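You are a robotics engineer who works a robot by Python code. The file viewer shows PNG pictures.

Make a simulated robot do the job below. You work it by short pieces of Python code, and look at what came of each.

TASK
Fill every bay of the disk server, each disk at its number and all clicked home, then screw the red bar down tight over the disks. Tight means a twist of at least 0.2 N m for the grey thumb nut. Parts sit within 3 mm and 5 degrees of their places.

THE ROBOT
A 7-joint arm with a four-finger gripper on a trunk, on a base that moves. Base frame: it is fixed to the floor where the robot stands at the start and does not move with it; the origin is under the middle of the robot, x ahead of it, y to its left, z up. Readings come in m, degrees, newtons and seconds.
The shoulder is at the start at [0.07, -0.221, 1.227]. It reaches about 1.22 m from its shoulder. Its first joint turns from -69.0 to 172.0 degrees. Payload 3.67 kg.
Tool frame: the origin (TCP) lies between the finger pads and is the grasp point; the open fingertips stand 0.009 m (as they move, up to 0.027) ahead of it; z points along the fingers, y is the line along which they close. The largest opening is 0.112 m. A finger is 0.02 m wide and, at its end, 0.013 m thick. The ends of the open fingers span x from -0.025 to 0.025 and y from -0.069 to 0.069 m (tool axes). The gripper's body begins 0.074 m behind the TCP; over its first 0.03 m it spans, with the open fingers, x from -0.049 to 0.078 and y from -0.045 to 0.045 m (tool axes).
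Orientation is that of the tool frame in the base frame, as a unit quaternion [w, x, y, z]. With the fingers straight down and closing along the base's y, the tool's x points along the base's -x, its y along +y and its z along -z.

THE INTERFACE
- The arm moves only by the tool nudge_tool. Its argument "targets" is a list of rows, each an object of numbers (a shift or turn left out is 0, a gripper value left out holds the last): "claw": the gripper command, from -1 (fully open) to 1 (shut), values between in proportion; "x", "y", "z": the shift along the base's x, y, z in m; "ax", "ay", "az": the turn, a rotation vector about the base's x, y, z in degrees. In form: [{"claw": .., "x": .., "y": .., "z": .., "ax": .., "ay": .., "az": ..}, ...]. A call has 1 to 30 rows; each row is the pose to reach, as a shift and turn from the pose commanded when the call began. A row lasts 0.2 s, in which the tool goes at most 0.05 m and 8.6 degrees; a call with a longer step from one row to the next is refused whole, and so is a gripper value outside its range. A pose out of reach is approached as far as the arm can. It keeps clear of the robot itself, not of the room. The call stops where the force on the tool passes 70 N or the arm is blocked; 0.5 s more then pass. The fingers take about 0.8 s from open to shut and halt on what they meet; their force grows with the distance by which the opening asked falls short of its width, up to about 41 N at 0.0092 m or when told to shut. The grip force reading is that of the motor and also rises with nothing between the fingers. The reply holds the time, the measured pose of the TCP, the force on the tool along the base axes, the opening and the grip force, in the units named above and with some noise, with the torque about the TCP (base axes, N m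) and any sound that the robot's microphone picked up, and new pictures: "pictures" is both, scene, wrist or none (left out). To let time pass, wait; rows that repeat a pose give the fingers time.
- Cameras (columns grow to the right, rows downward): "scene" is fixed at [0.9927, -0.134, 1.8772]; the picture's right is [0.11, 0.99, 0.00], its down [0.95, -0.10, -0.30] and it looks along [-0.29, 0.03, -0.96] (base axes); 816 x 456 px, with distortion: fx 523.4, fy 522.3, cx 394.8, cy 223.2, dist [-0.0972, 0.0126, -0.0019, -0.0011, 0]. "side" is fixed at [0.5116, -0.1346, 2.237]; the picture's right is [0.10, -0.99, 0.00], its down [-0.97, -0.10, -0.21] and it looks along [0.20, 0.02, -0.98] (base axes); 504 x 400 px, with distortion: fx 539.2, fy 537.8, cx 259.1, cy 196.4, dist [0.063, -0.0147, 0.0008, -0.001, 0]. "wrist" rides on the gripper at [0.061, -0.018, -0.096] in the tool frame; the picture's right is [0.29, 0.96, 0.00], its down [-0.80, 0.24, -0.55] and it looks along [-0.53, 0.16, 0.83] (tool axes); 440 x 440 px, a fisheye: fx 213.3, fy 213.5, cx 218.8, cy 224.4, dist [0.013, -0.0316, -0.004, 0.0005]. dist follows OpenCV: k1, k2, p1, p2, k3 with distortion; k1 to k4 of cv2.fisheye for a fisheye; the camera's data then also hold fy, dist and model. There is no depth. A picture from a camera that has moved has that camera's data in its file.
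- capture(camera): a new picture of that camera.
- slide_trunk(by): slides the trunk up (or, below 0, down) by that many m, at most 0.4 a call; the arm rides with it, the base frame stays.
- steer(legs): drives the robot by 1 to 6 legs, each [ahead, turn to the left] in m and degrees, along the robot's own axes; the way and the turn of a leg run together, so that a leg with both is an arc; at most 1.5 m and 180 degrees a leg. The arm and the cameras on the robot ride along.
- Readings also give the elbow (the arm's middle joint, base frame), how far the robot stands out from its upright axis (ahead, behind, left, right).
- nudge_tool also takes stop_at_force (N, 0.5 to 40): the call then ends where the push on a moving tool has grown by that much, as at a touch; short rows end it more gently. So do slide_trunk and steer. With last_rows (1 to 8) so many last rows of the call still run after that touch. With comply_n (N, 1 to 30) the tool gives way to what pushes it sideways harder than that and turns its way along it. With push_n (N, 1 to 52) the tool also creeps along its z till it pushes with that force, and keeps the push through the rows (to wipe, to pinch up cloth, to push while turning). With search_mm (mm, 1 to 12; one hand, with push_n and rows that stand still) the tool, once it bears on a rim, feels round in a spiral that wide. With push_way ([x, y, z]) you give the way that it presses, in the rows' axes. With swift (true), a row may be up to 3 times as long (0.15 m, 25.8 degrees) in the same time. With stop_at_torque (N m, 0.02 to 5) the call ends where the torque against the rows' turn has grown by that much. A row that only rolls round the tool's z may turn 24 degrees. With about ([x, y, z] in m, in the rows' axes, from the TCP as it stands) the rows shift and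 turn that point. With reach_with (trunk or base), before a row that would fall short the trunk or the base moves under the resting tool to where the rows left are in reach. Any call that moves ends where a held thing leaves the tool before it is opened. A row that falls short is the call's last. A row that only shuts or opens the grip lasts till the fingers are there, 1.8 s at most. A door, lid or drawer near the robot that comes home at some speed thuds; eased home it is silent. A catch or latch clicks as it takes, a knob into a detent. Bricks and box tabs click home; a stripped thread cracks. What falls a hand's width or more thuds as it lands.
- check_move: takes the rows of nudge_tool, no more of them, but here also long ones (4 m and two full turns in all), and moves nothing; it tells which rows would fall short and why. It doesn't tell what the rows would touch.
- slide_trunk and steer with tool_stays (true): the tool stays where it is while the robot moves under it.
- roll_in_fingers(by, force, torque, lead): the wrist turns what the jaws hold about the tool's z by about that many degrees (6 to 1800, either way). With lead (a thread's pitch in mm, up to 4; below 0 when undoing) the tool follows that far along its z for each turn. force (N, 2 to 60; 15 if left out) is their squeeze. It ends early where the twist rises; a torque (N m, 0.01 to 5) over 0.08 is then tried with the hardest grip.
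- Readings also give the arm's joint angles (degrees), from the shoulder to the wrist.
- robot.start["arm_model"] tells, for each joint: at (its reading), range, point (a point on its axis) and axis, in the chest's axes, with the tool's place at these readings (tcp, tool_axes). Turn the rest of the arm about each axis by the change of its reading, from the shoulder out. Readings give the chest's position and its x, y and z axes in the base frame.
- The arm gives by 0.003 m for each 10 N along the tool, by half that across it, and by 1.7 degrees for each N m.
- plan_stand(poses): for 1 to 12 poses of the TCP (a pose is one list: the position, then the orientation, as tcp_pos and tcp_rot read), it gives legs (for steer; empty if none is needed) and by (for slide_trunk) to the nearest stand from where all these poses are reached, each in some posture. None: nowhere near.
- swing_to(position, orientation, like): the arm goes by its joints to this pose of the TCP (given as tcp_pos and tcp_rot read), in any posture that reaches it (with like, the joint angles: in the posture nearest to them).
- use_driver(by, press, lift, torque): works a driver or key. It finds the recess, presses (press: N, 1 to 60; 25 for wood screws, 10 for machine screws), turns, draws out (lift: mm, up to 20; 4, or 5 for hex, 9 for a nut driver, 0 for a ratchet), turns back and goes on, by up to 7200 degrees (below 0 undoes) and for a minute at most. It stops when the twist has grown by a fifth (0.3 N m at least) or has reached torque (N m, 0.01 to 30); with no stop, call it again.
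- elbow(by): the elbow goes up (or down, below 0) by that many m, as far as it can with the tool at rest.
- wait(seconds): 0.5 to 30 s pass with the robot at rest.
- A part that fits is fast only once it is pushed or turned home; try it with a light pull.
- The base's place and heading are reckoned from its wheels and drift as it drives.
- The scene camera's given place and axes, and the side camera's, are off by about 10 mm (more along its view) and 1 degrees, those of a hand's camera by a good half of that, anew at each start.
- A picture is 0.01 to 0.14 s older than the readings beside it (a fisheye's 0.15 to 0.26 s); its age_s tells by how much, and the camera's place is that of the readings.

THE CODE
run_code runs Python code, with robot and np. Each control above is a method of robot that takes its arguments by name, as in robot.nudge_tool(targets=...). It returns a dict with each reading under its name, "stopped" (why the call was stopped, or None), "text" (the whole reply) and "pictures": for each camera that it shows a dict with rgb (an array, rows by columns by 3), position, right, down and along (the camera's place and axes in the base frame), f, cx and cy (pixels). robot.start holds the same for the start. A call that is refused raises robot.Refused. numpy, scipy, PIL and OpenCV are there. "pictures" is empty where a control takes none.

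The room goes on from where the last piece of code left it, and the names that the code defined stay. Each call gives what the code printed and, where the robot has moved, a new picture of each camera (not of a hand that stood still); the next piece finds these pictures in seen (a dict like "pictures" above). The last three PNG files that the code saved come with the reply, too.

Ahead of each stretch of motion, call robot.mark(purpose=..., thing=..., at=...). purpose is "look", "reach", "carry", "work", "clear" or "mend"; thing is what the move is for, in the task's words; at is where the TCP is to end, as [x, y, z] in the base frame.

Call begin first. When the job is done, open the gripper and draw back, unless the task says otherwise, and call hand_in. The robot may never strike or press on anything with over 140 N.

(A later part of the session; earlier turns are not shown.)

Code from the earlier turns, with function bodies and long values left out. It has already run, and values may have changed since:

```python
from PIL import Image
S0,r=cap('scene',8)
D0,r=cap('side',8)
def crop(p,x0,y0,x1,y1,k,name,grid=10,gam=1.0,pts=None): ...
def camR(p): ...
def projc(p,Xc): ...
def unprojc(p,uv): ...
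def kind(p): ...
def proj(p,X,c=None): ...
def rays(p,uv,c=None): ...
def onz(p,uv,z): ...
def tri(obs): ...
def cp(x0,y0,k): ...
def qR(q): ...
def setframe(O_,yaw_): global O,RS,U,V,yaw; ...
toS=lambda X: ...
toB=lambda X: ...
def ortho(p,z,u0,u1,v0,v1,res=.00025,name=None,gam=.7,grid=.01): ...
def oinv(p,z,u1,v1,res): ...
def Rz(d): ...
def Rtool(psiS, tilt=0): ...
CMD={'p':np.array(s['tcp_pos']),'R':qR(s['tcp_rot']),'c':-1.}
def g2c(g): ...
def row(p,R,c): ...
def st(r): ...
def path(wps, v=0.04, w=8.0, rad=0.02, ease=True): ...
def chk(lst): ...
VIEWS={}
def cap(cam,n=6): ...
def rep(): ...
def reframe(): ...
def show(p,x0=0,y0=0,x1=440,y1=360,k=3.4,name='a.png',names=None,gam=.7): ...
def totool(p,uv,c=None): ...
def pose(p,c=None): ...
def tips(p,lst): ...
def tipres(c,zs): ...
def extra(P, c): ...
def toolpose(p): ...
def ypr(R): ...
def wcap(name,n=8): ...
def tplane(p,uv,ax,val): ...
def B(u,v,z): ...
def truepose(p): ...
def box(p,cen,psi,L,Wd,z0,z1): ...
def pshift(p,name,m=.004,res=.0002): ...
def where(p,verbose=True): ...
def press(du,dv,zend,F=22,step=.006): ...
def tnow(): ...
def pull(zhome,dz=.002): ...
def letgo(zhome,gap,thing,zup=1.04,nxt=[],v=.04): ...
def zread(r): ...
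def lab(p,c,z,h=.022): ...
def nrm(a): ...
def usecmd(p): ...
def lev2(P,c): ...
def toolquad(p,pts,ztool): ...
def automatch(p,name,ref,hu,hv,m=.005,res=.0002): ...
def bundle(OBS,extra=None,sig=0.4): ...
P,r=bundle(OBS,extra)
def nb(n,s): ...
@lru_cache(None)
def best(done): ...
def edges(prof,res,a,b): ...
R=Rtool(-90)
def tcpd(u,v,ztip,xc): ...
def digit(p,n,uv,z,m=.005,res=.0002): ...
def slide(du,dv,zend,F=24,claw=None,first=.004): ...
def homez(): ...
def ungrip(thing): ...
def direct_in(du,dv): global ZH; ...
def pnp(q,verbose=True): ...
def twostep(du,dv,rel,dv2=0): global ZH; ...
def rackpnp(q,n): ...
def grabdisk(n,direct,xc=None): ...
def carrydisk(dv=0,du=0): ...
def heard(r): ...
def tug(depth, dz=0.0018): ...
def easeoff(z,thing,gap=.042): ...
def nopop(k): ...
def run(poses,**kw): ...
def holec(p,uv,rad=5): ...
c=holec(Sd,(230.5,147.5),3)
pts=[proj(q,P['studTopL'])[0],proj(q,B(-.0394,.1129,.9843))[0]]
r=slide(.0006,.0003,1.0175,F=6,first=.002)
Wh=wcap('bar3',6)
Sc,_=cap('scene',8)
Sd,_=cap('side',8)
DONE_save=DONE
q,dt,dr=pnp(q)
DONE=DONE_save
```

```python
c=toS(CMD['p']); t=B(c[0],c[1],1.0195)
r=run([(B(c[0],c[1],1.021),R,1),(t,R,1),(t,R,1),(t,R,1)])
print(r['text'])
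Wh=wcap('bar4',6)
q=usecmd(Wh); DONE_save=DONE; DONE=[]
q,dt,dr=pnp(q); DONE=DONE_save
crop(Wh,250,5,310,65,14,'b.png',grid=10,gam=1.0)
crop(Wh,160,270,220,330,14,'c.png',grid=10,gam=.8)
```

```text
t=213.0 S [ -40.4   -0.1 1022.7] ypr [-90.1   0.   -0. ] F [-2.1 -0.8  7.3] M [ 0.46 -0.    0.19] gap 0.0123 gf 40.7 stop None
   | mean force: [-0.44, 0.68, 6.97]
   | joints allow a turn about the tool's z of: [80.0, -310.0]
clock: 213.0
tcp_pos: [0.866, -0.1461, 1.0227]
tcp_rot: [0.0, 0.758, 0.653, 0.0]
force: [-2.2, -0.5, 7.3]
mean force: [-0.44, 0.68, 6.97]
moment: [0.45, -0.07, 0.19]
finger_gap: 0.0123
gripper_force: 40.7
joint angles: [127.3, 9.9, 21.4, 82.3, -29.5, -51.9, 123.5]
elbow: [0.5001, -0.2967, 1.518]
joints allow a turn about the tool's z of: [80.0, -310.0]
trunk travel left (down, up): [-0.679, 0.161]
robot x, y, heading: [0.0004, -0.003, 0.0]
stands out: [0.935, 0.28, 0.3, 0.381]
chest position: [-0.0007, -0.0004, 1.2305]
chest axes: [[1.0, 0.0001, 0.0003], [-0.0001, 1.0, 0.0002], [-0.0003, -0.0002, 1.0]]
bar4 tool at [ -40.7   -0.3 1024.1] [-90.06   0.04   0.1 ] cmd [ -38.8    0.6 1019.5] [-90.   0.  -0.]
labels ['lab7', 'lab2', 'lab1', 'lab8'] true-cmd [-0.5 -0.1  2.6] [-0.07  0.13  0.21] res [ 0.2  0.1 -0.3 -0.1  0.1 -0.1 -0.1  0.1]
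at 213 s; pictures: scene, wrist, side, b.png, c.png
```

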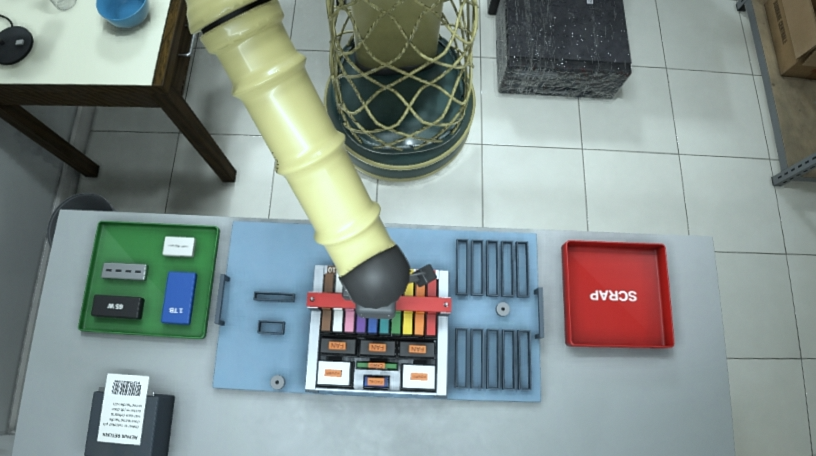

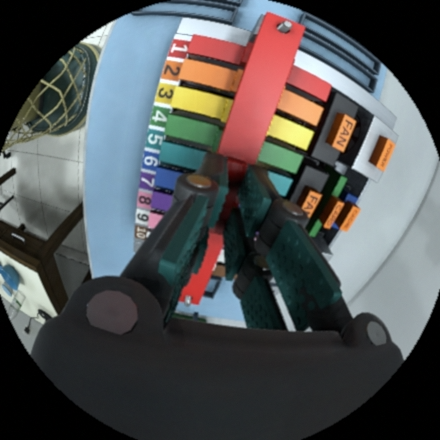

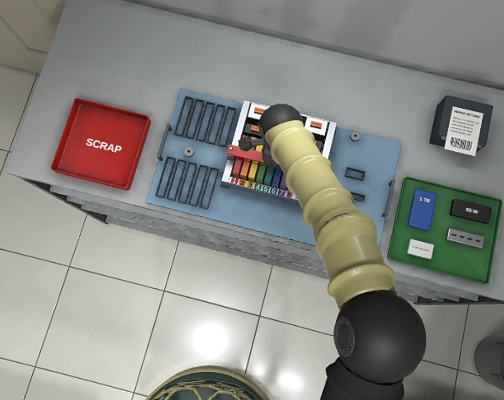

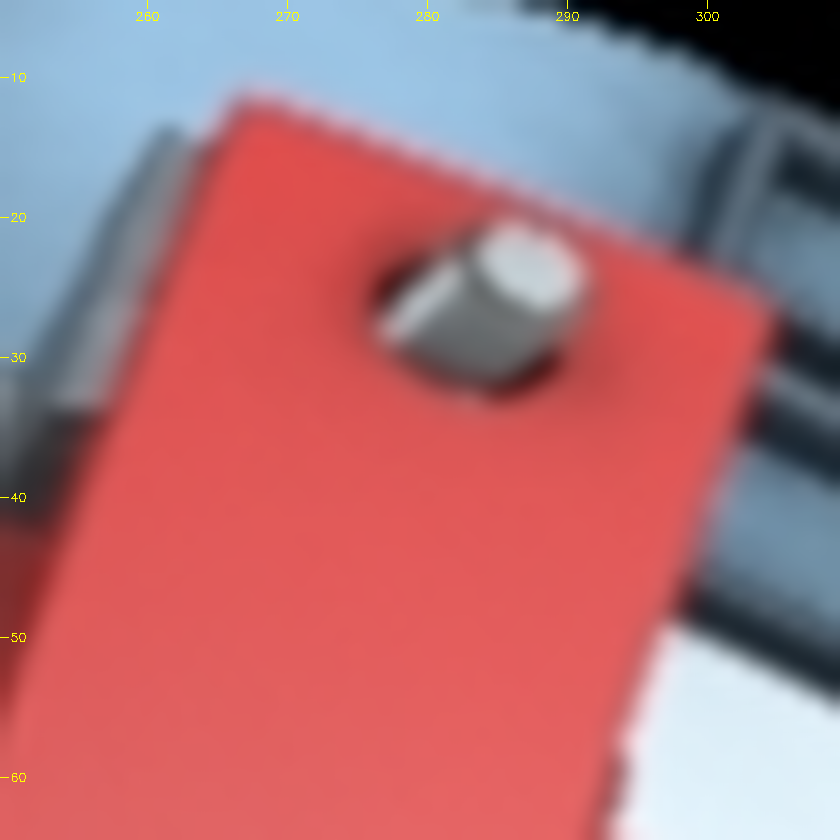

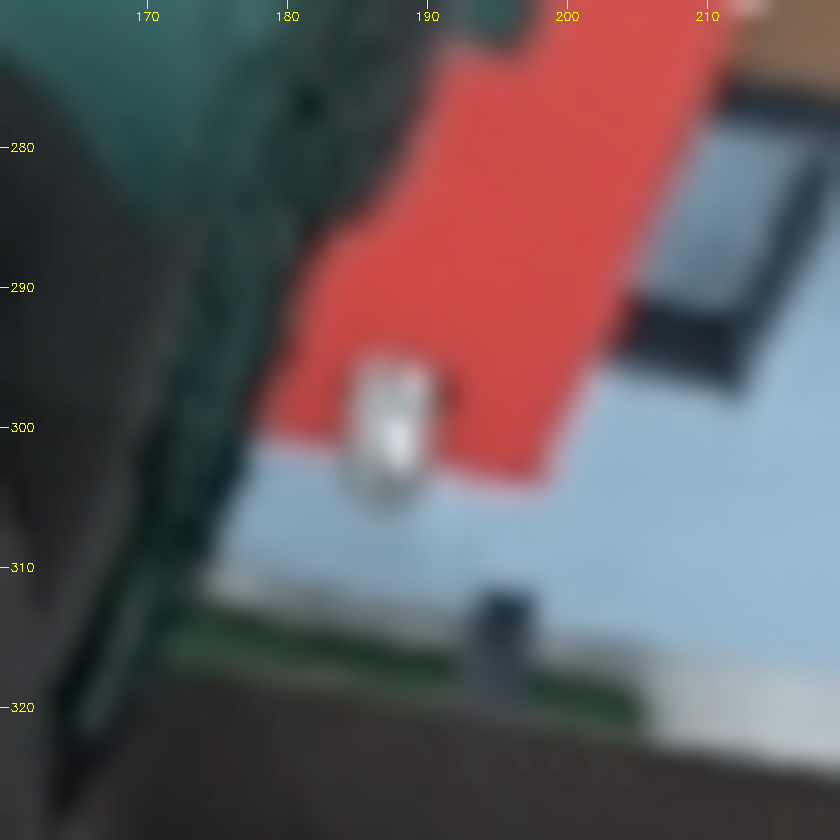

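```python
Sc,_=cap('scene',16); Sd,_=cap('side',16)
a=ortho(Sc,.9045,-.11,.02,.16,.30,.00015,'a.png',gam=.9)
b=ortho(Sd,.9045,-.11,.02,.16,.30,.00015,'b.png',gam=.9)
print(list(VIEWS.keys()))
for k,p in VIEWS.items():
    try:
        uv=proj(p,P['nutL'])[0]; d=np.linalg.norm(P['nutL']-p['position'])
        if 20<uv[0]<420 and 10<uv[1]<320 and d<.3: print(k,uv.round(0),round(d,3),(toS(p['tcp'])*1000).round(0))
    except Exception as e: pass
```

```text
['w1', 'w2', 'w0', 'w3', 'w4', 'w5', 'w6', 'w7', 'w8', 'w9', 'w9b', 'w10', 'w11', 'w12', 'w13', 'w14', 'w15', 'w16', 'w17', 'w18', 'w19', 'w20', 'g3', 'h3', 'g5', 'h5', 'g9', 'h9', 'p9', 'g6', 'h6', 'g1', 'h1', 't1', 'm6', 'm1', 'g10', 'h10', 'g2', 'h2', 'g7', 'h7', 'g4', 'h4', 'g8', 'h8', 'bar0', 'bar0b', 'bar1', 'bar2', 'bar3', 'bar4']
w19 [238. 102.] 0.198 [ -50.  172. 1006.]
g3 [145.  28.] 0.186 [ 44. 142. 995.]
g5 [351.  96.] 0.197 [-127.  142.  995.]
g9 [138.  59.] 0.185 [ 43. 171. 993.]
g6 [131.  90.] 0.191 [ 44. 198. 994.]
g1 [129. 123.] 0.204 [ 43. 230. 997.]
g10 [337. 123.] 0.198 [-126.  172.  995.]
g2 [322. 151.] 0.203 [-127.  202.  994.]
g7 [307. 176.] 0.214 [-127.  231.  996.]
g4 [294. 196.] 0.228 [-128.  258.  997.]
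g8 [128. 150.] 0.217 [ 43. 258. 997.]
at 213 s; pictures: a.png, b.png
```

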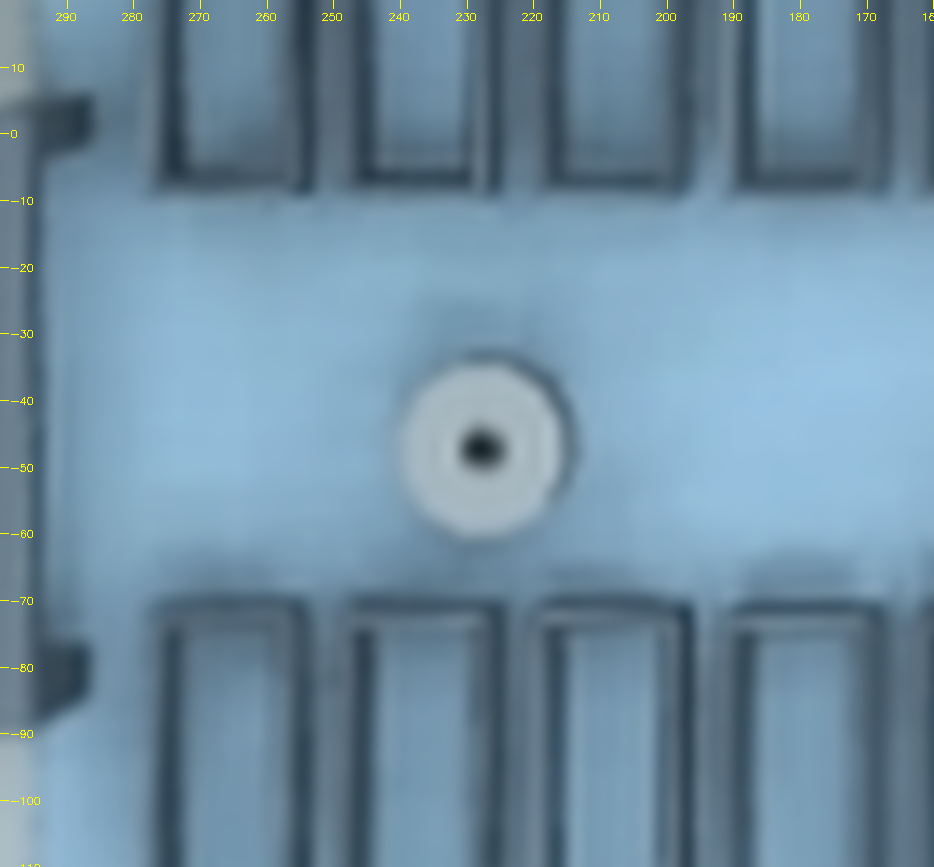

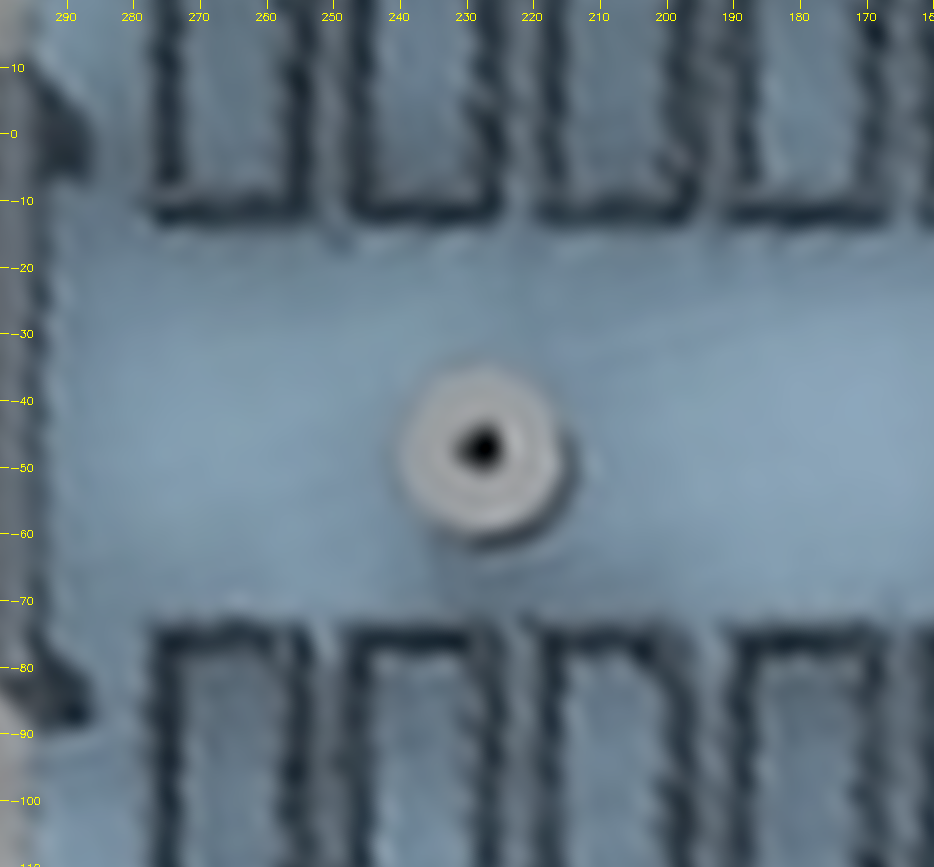

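```python
ims=[]
for k in ['w19','g6','g1','g8','g2','g7']:
    p=VIEWS[k]; uv=proj(p,P['nutL'])[0].round().astype(int)
    x0=max(uv[0]-55,0);y0=max(uv[1]-45,0)
    crop(p,x0,y0,x0+110,y0+90,5,'t.png',grid=10,gam=.7); ims.append(np.array(Image.open('t.png')))
Image.fromarray(np.vstack([np.hstack(ims[:2]),np.hstack(ims[2:4]),np.hstack(ims[4:])])).save('a.png')
import os; os.remove('t.png')
ortho(VIEWS['g8'],.9045,-.11,.02,.16,.30,.00015,'b.png',gam=.8); ortho(VIEWS['g7'],.9045,-.11,.02,.16,.30,.00015,'c.png',gam=.8);
```

```text
at 213 s; pictures: a.png, b.png, c.png
```

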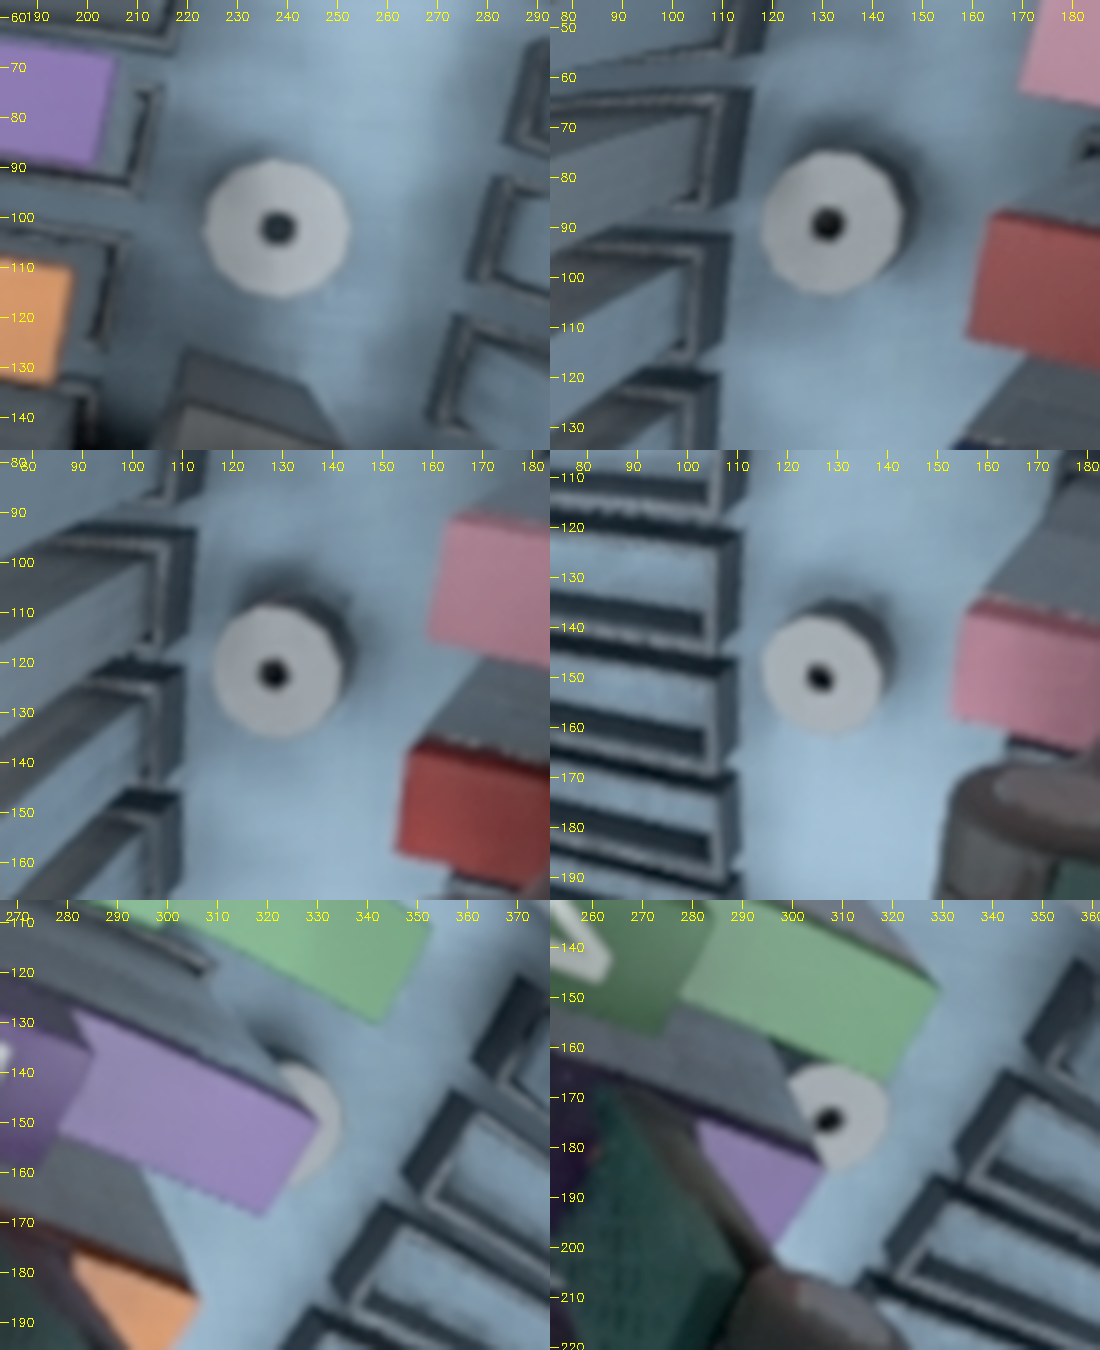

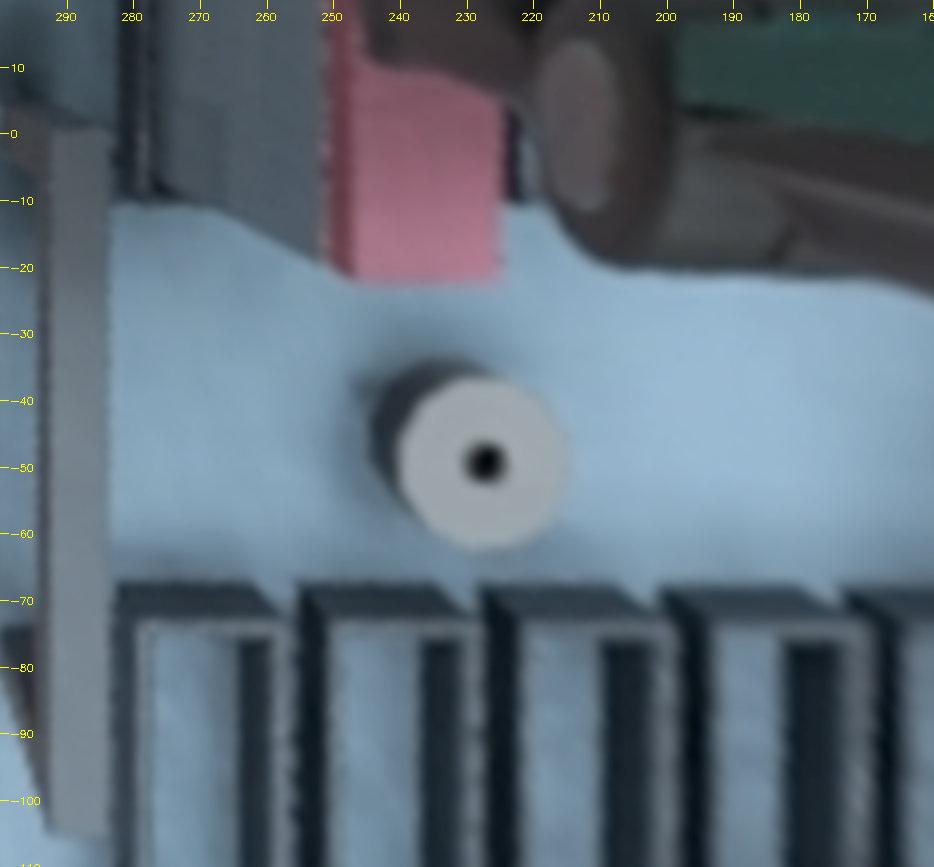

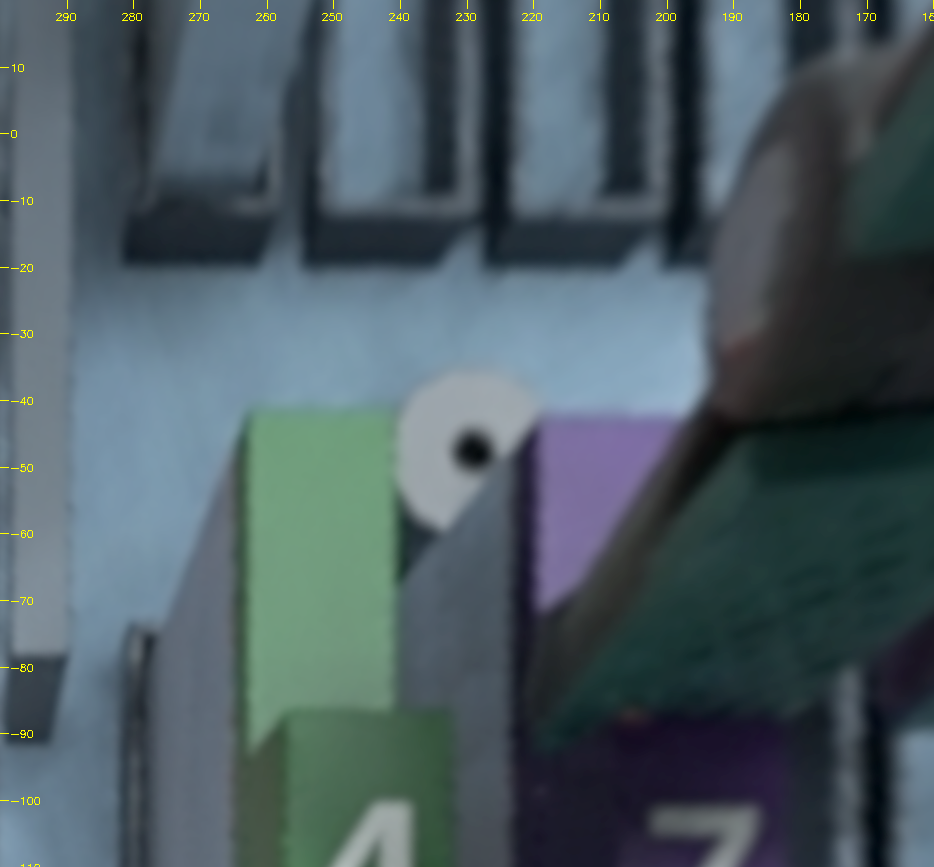

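```python
R0s=Rtool(0)
c=toS(CMD['p'])
print(chk([(B(c[0],c[1],1.06),R),(B(-.044,.228,1.04),R0s),(B(-.044,.228,.925),R0s),(B(-.0394,.113,1.07),R0s),(B(-.0394,.113,1.02),R0s)]))
robot.mark(purpose='clear',thing='red bar',at=B(c[0],c[1],1.06).tolist())
r=run([(B(c[0],c[1],1.0225),R,1),(B(c[0],c[1],1.0225),R,g2c(.034)),(B(c[0],c[1],1.035),R,g2c(.034)),(B(c[0],c[1]+.003,1.058),R,g2c(.034))]); print(heard(r))
robot.mark(purpose='reach',thing='left thumb nut',at=B(-.0444,.2282,.925).tolist())
r=run(path([(B(-.041,.10,1.075),Rtool(-50),g2c(.036)),(B(-.0444,.215,1.05),Rtool(-5),g2c(.036)),(B(-.0444,.2282,.955),R0s,g2c(.036))],v=.04)); print(heard(r))
Wn=wcap('nL0',8); Sc,_=cap('scene',8); Sd,_=cap('side',8)
crop(Wn,0,0,440,440,2,'c.png',grid=20,gam=.7)
crop(Sc,290,260,470,340,6,'a.png',grid=10,gam=.8)
```

```text
every row is in reach
t=214.6 S [ -39.3    1.9 1058.9] ypr [-90.1   -0.07   0.09] F [ 0.1  0.5 -0.1] M [ 0.02 -0.02  0.01] gap 0.0344 gf 0.2 stop None
   | joints allow a turn about the tool's z of: [80.0, -310.0]
[]
t=218.1 S [-44.5 228.4 955.1] ypr [-0.19 -0.35 -0.09] F [ 0.  -0.8  0.7] M [0.01 0.01 0.02] gap 0.0357 gf 0.0 stop None
   | joints allow a turn about the tool's z of: [150.0, -230.0]
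[]
nL0 tool at [-45.4 229.3 956.5] [-0.15 -0.28 -0.11] cmd [-44.4 228.2 955. ] [ 0.  0. -0.]
at 218 s; pictures: scene, wrist, side, c.png, a.png
```

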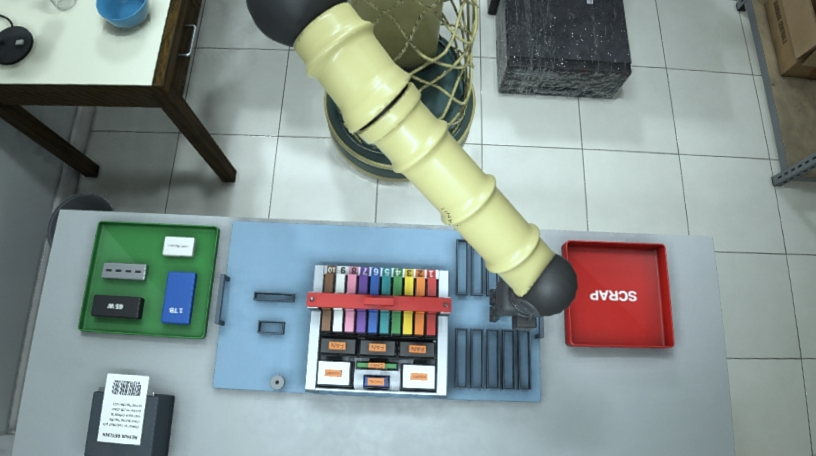

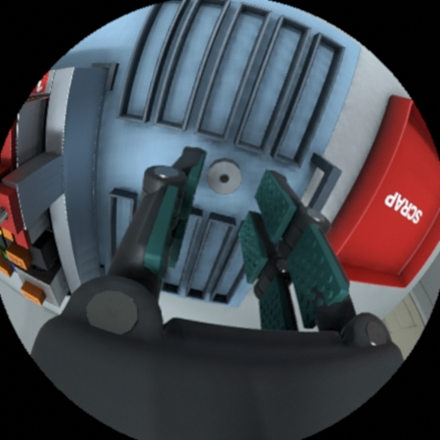

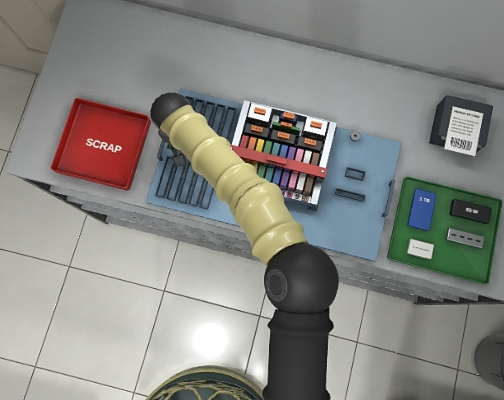

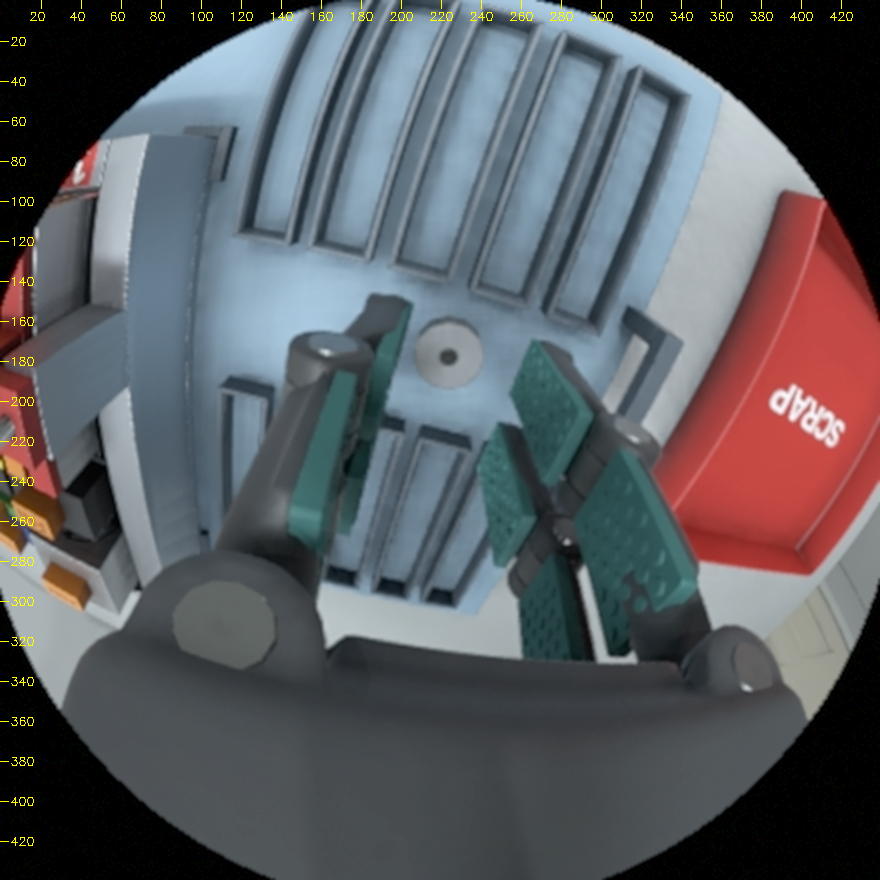

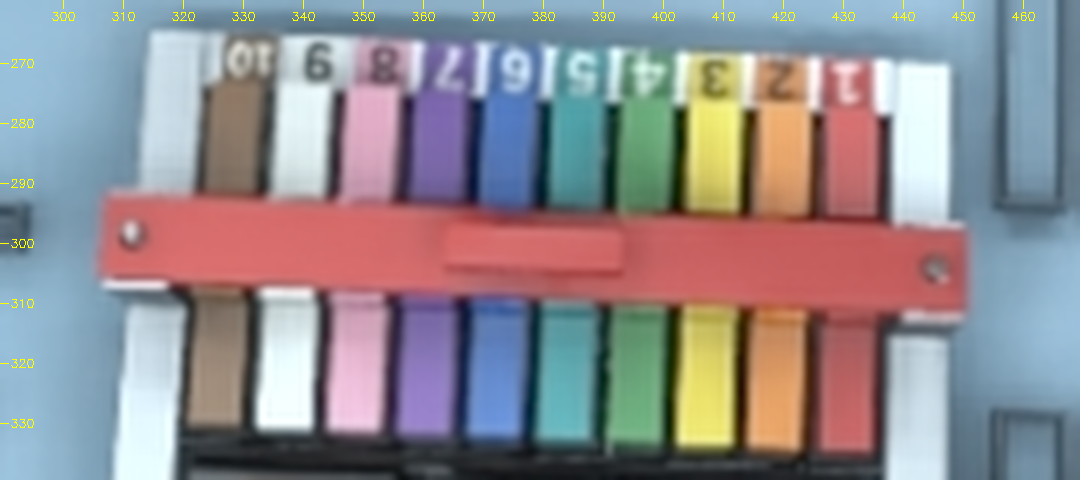

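```python
crop(Wn,180,115,280,215,9,'a.png',grid=10,gam=.8)
crop(Wn,0,140,80,260,8,'b.png',grid=10,gam=.7)
q=usecmd(Wn)
ortho(q,.9045,-.10,.0,.18,.28,.000125,'c.png',gam=.8)
for z in (.049,.050,.051,.052): print(z,tplane(Wn,np.array([223.6,177.8]),2,z), tplane(Wn,np.array([210,136.]),2,z))
```

```text
0.049 [ 3.2333 -0.5847 49.    ] [ 29.4474 -18.0292  49.    ]
0.05 [ 2.8704 -0.4524 50.    ] [ 29.2684 -18.0193  50.    ]
0.051 [ 2.5075 -0.3201 51.    ] [ 29.0895 -18.0095  51.    ]
0.052 [ 2.1445 -0.1878 52.    ] [ 28.9106 -17.9996  52.    ]
at 218 s; pictures: a.png, b.png, c.png
```

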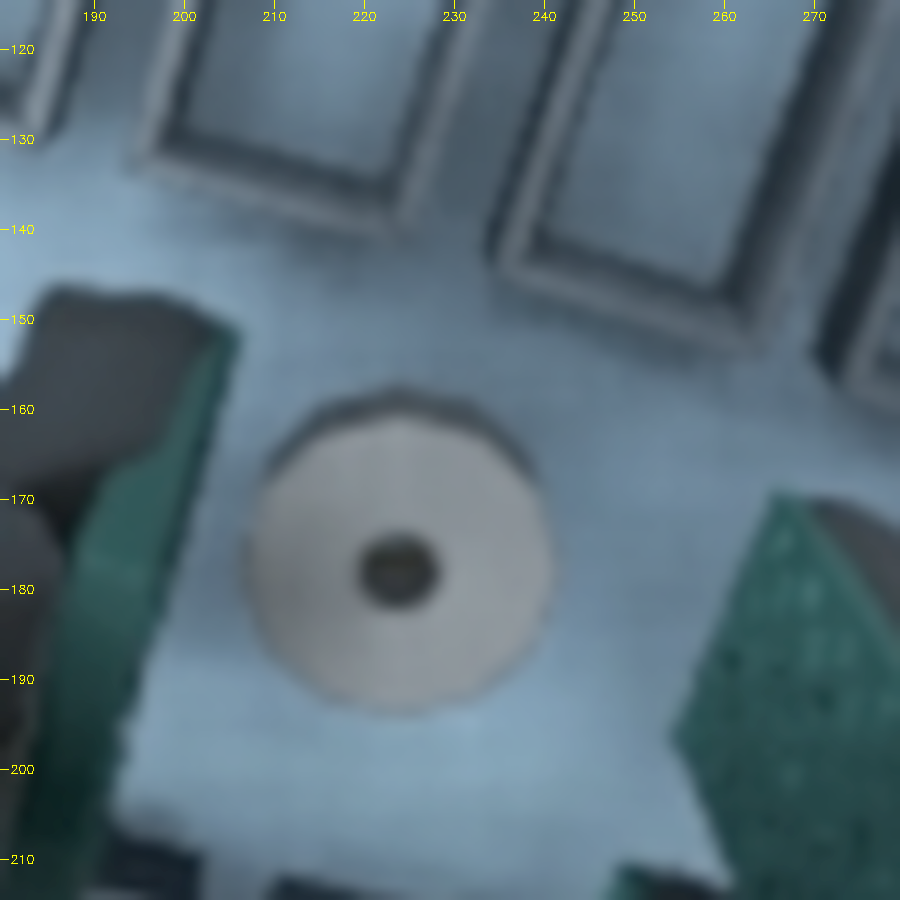

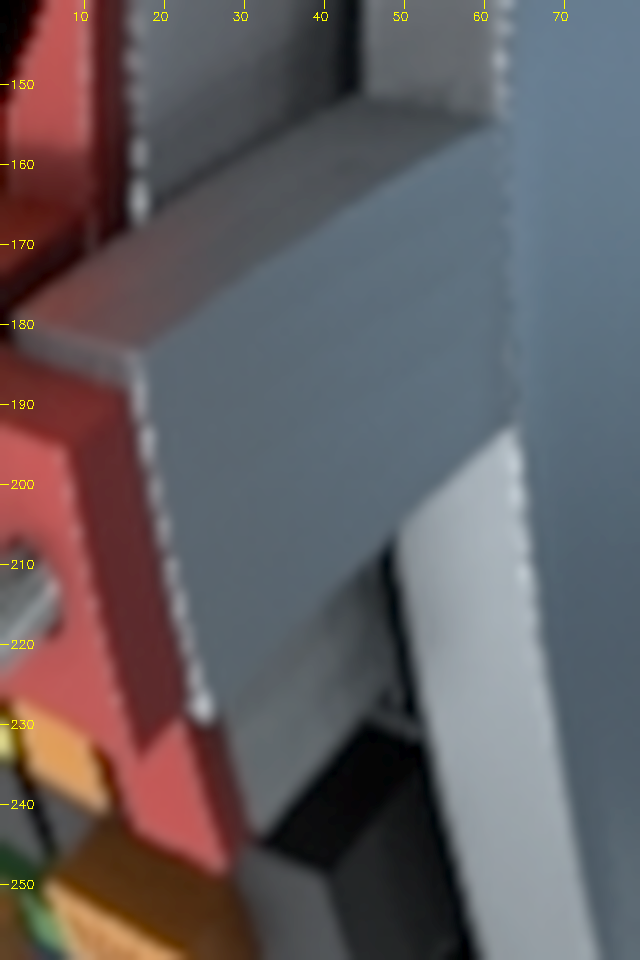

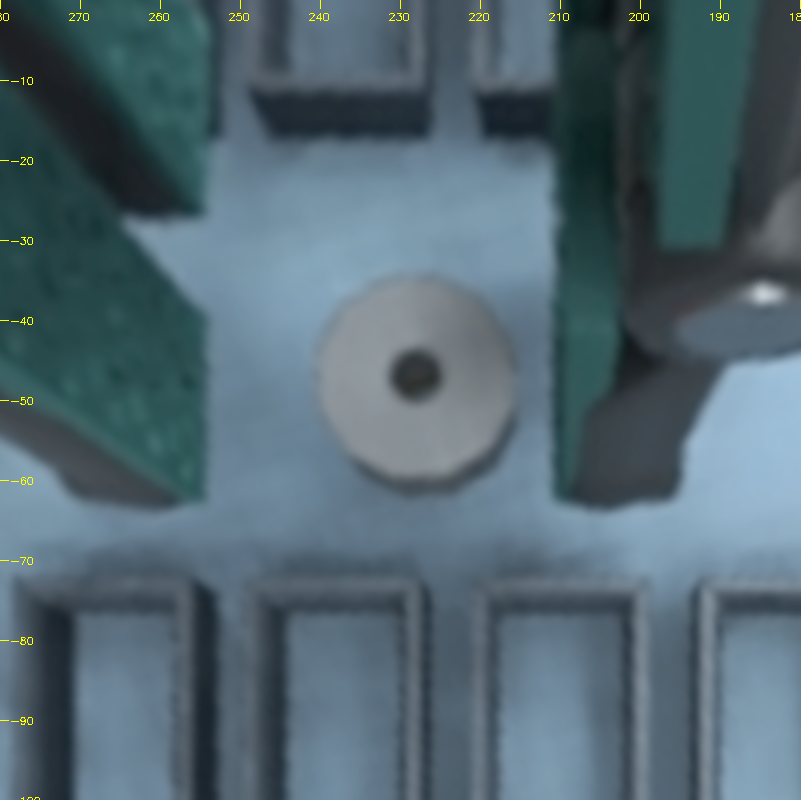

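```python
def darkc(p,uv,rad=6):
    x0,y0=int(round(uv[0])),int(round(uv[1]))
    im=p['rgb'][y0-rad:y0+rad+1,x0-rad:x0+rad+1].astype(float).mean(2)
    Y,X=np.mgrid[-rad:rad+1,-rad:rad+1]; ring=(X**2+Y**2<=rad**2)&(X**2+Y**2>(rad-1.2)**2)
    ref=np.median(im[ring]); w=np.clip(1-im/ref-.2,0,1); w[X**2+Y**2>rad**2]=0
    return np.array([x0+(w*X).sum()/w.sum(),y0+(w*Y).sum()/w.sum()])
obs=[]
for k,uv in [('w19',(238,102)),('g6',(131,89.5)),('g1',(128.3,122.5)),('g8',(126.7,150)),('g7',(307.5,174.3)),('nL0',(223.6,178))]:
    p=VIEWS[k]; c=darkc(p,uv,7 if k=='nL0' else 5); obs.append((p,c)); print(k,c.round(1),(toS(onz(p,c[None],.905)[0])*1000).round(1),(toS(p['position'])*1000).round(0))
X,res=tri(obs); print(toS(X)*1000,res.round(1))
for p in (S0,D0):
    c=darkc(p,proj(p,P['nutL'])[0],4); obs.append((p,c)); print(c,(toS(onz(p,c[None],.905)[0])*1000).round(1))
X,res=tri(obs[-2:]); print(toS(X)*1000,res.round(1))
# wall corner (outer, top) of the stand at v~248
X,res=tri([(VIEWS['g8'],np.array([106.,148.3])),(Wn,np.array([263.5,153.]))]); print(toS(X)*1000,res)
print('tip',tplane(Wn,np.array([265.5,169.]),2,.0285),tplane(Wn,np.array([254,196.]),2,.0285),tplane(Wn,np.array([206.5,151.]),2,.0285),tplane(Wn,np.array([197,147.]),2,.0285),tplane(Wn,np.array([248,211.]),2,.0285))
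crop(VIEWS['g8'],100,120,155,175,16,'a.png',grid=10,gam=.6)
crop(VIEWS['g1'],100,95,155,150,16,'b.png',grid=10,gam=.6)
for k,p in VIEWS.items():
    for nm in ('nutL','nutR'):
        uv=proj(p,P[nm])[0]; d=P[nm]-p['position']; el=np.degrees(np.arctan2(-d[2],np.hypot(d[0],d[1])))
        if np.hypot(uv[0]-219,uv[1]-224)<215 and uv[1]<330 and el<52 and np.linalg.norm(d)<.33: print(k,nm,uv.round(0),round(np.linalg.norm(d),3),round(el))
```

```text
w19 [238.1 102.2] [-47.5 228.  905. ] [ -62.  235. 1102.]
g6 [131.1  89.6] [-47.2 228.7 905. ] [  25.  278. 1075.]
g1 [128.3 122.4] [-48.  228.4 905. ] [  25.  310. 1077.]
g8 [126.6 150.2] [-49.2 227.5 905. ] [  25.  337. 1078.]
g7 [307.1 174.7] [-48.1 229.1 905. ] [-146.  310. 1077.]
nL0 [223.7 178.1] [-47.2 229.  905. ] [-107.  212. 1052.]
[-47.7279 228.6643 905.5862] [-0.  -0.7 -0.9  0.1  0.   0.   1.2 -0.5  0.3  0.8 -0.3 -0.4]
[502.5455 308.4176] [-47.5 227.5 905. ]
[188.307  150.9919] [-47.6 227.5 905. ]
[-47.5405 227.555  904.6953] [ 0. -0.  0.  0.]
[-72.999  242.2304 919.9443] [-8.3165 -9.1377 -7.2701  3.4327]
tip [23.9037 19.1775 28.5   ] [ 4.612  18.9502 28.5   ] [ 23.9591 -17.7299  28.5   ] [ 24.814  -23.6505  28.5   ] [-6.9233 19.1421 28.5   ]
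w2 nutR [348. 187.] 0.276 50
w3 nutR [367. 201.] 0.248 44
w5 nutR [209. 299.] 0.304 36
w6 nutR [209. 299.] 0.303 36
w9 nutR [247. 254.] 0.281 48
w9b nutR [246. 254.] 0.281 48
w10 nutR [221. 239.] 0.237 52
w11 nutR [ 66. 124.] 0.263 50
w13 nutR [212. 240.] 0.277 52
w17 nutL [194. 285.] 0.304 39
w18 nutR [229. 285.] 0.329 40
h9 nutR [298. 220.] 0.33 43
p9 nutR [304. 245.] 0.298 37
h10 nutR [305. 211.] 0.319 45
g4 nutL [294. 196.] 0.228 50
at 218 s; pictures: a.png, b.png
```

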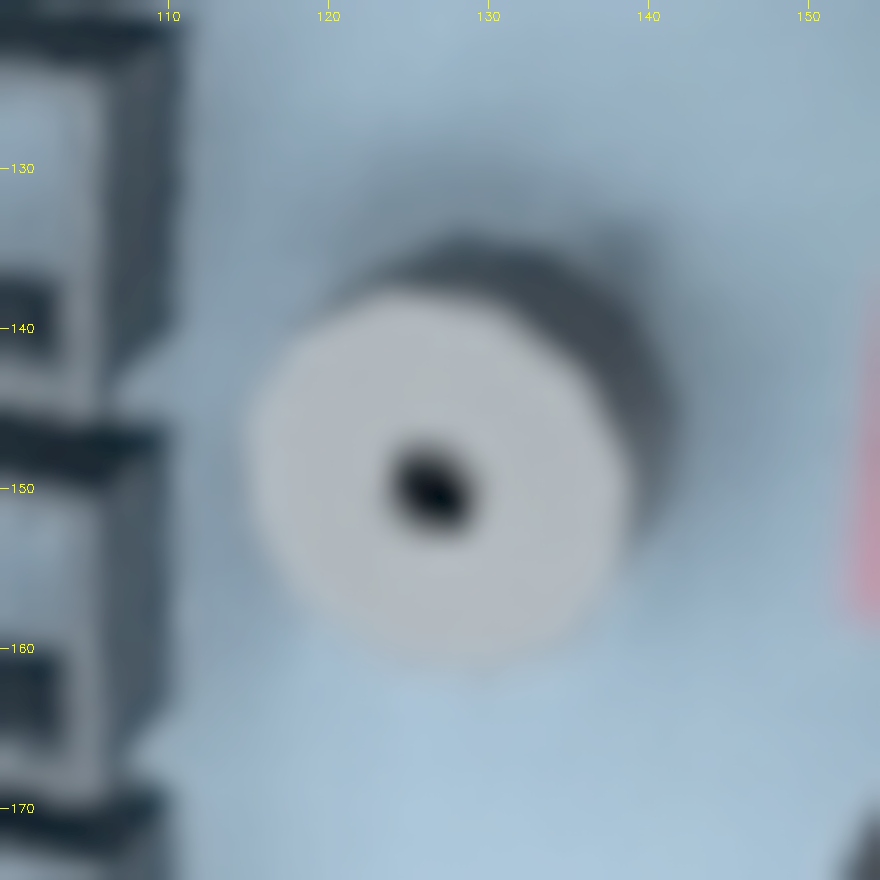

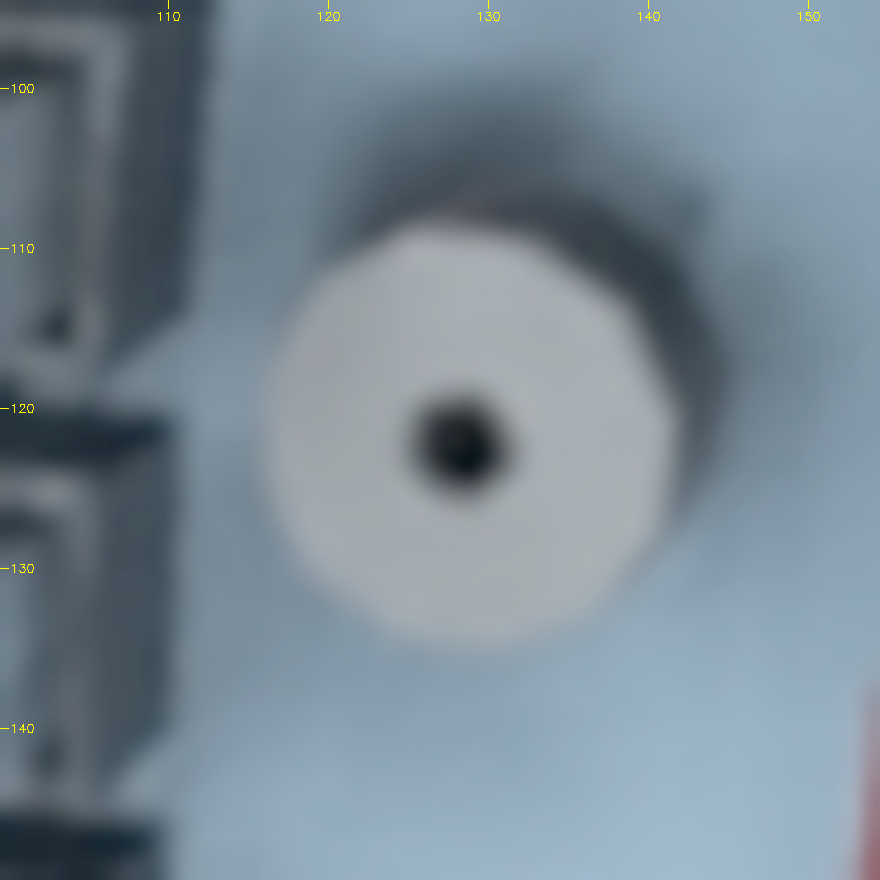

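```python
g=B(-.0460,.2274,.9252)
r=run([(B(-.0460,.2274,.943),R0s,g2c(.034)),(B(-.0460,.2274,.934),R0s,g2c(.034)),(g,R0s,g2c(.034))],stop_at_force=5)
if not r['stopped']:
    r=run([(g,R0s,1)]); print(heard(r))
Wg=wcap('nL1',6)
crop(Wg,0,0,440,440,2,'c.png',grid=20,gam=.7)
crop(Wg,175,145,275,245,9,'a.png',grid=10,gam=.6)
```

```text
t=219.7 S [-47.3 227.5 926.1] ypr [-0.19 -0.35 -0.09] F [ 0.4 -0.4 -0.7] M [ 0.03 -0.05  0.  ] gap 0.0343 gf 0.2 stop None
   | joints allow a turn about the tool's z of: [150.0, -230.0]
t=220.3 S [-47.  227.3 926.1] ypr [-0.19 -0.35 -0.09] F [-0.1 -0.2  0.8] M [ 0.   -0.01  0.02] gap 0.0222 gf 40.6 stop None
   | mean force: [0.18, 0.12, 0.15]
   | joints allow a turn about the tool's z of: [150.0, -230.0]
[]
nL1 tool at [-46.8 228.1 926.2] [-0.16 -0.23 -0.09] cmd [-46.  227.4 925.2] [ 0.  0. -0.]
at 220 s; pictures: scene, wrist, side, c.png, a.png
```

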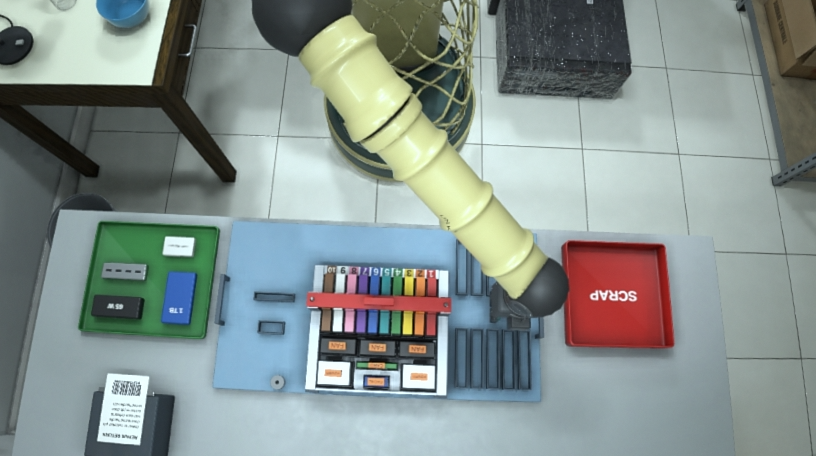

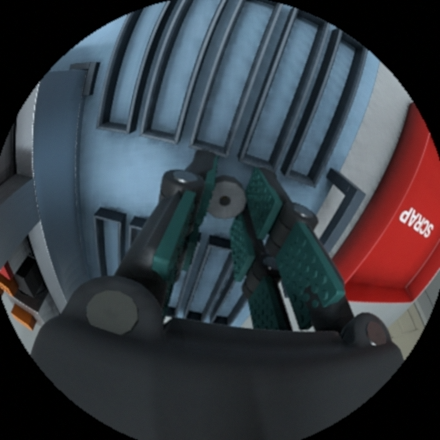

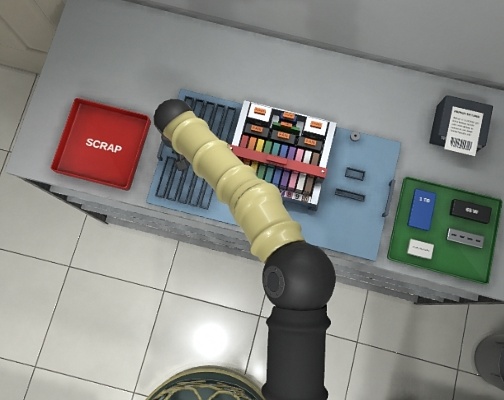

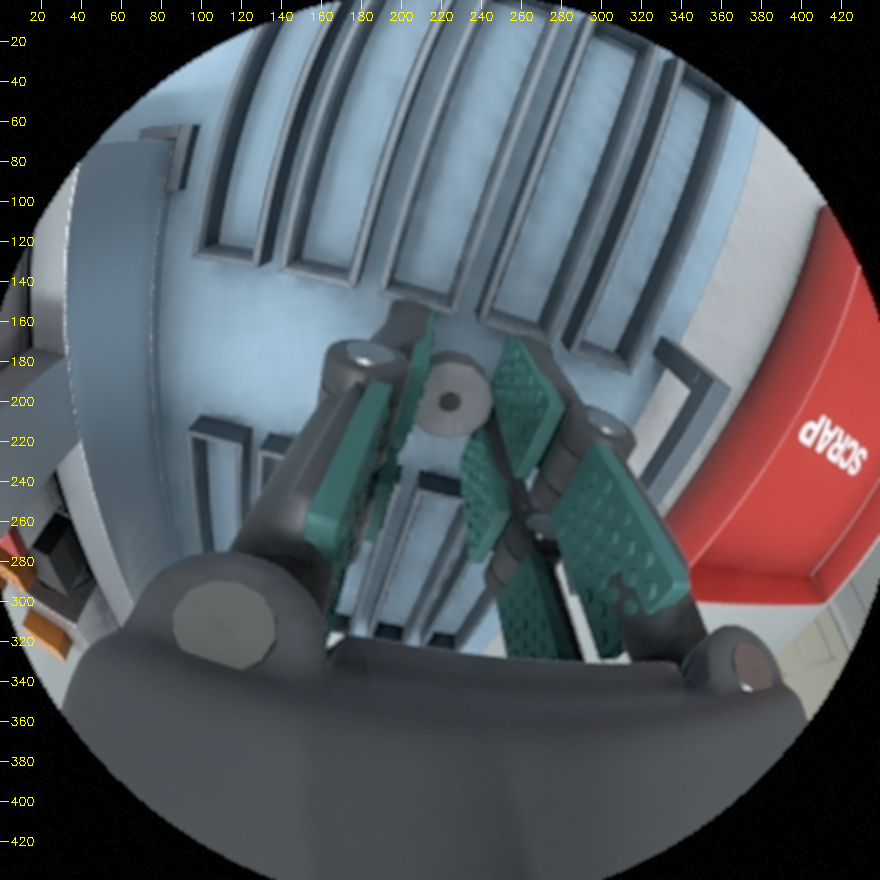

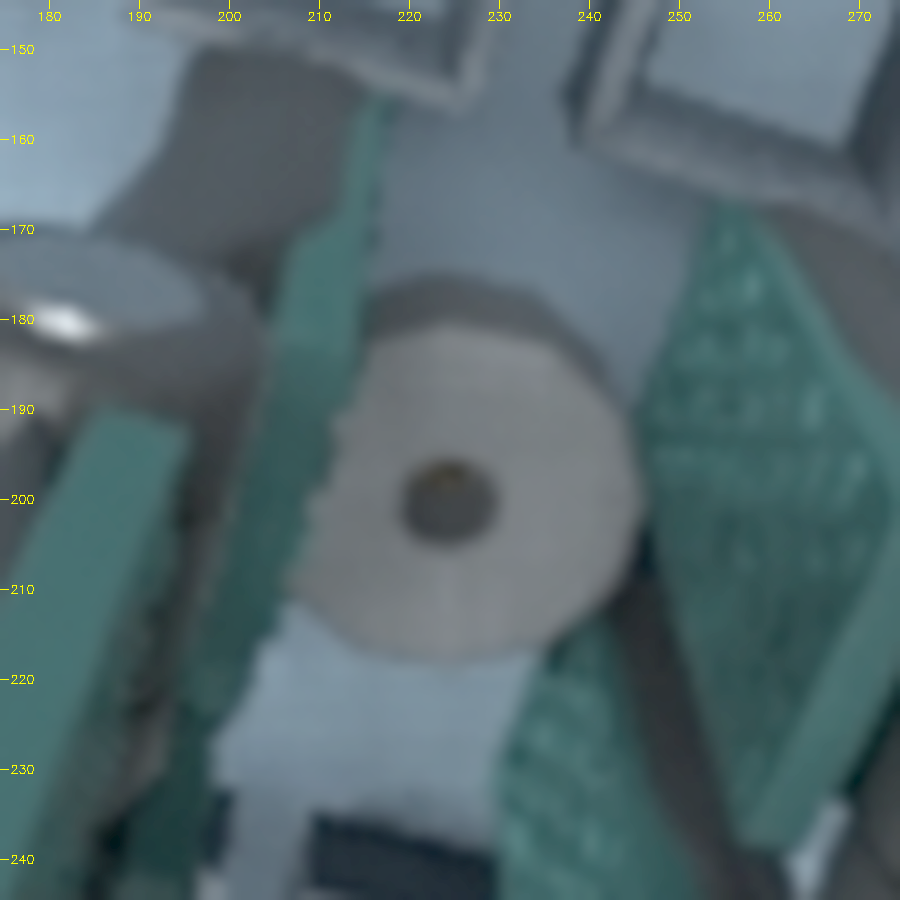

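```python
c=darkc(Wg,(224.5,200.4),8); print(c,[tplane(Wg,c,2,z).round(2) for z in (.020,.0205,.021)])
R90=Rtool(90)
t=B(-.0394,.1129,1.072)
print(chk([(B(-.046,.22,1.0),Rtool(30)),(t,R90),(B(-.0394,.1129,1.02),R90)]))
robot.mark(purpose='carry',thing='left thumb nut',at=B(-.0394,.1129,1.031).tolist())
r=run(path([(B(-.046,.2274,.955),R0s,1),(B(-.044,.195,1.065),Rtool(45),1),(B(-.040,.125,1.085),Rtool(85),1),(t,R90,1)],v=.04)); print(heard(r))
Wh=wcap('nL2',8)
crop(Wh,0,0,440,440,2,'c.png',grid=20,gam=.7)
crop(Wh,175,130,275,230,9,'a.png',grid=10,gam=.7)
```

```text
[224.0417 200.4114] [array([ 0.05,  0.11, 20.  ]), array([-0.19,  0.2 , 20.5 ]), array([-0.44,  0.28, 21.  ])]
every row is in reach
t=223.3 S [ -38.7  113.6 1073.4] ypr [89.65  0.02  0.32] F [-0.3  0.3 -0.3] M [-0.    0.01  0.01] gap 0.0222 gf 40.7 stop None
   | joints allow a turn about the tool's z of: [250.0, -140.0]
[]
nL2 tool at [ -38.6  112.7 1074.2] [89.82  0.12  0.2 ] cmd [ -39.4  112.9 1072. ] [90.  0. -0.]
at 223 s; pictures: scene, wrist, side, c.png, a.png
```

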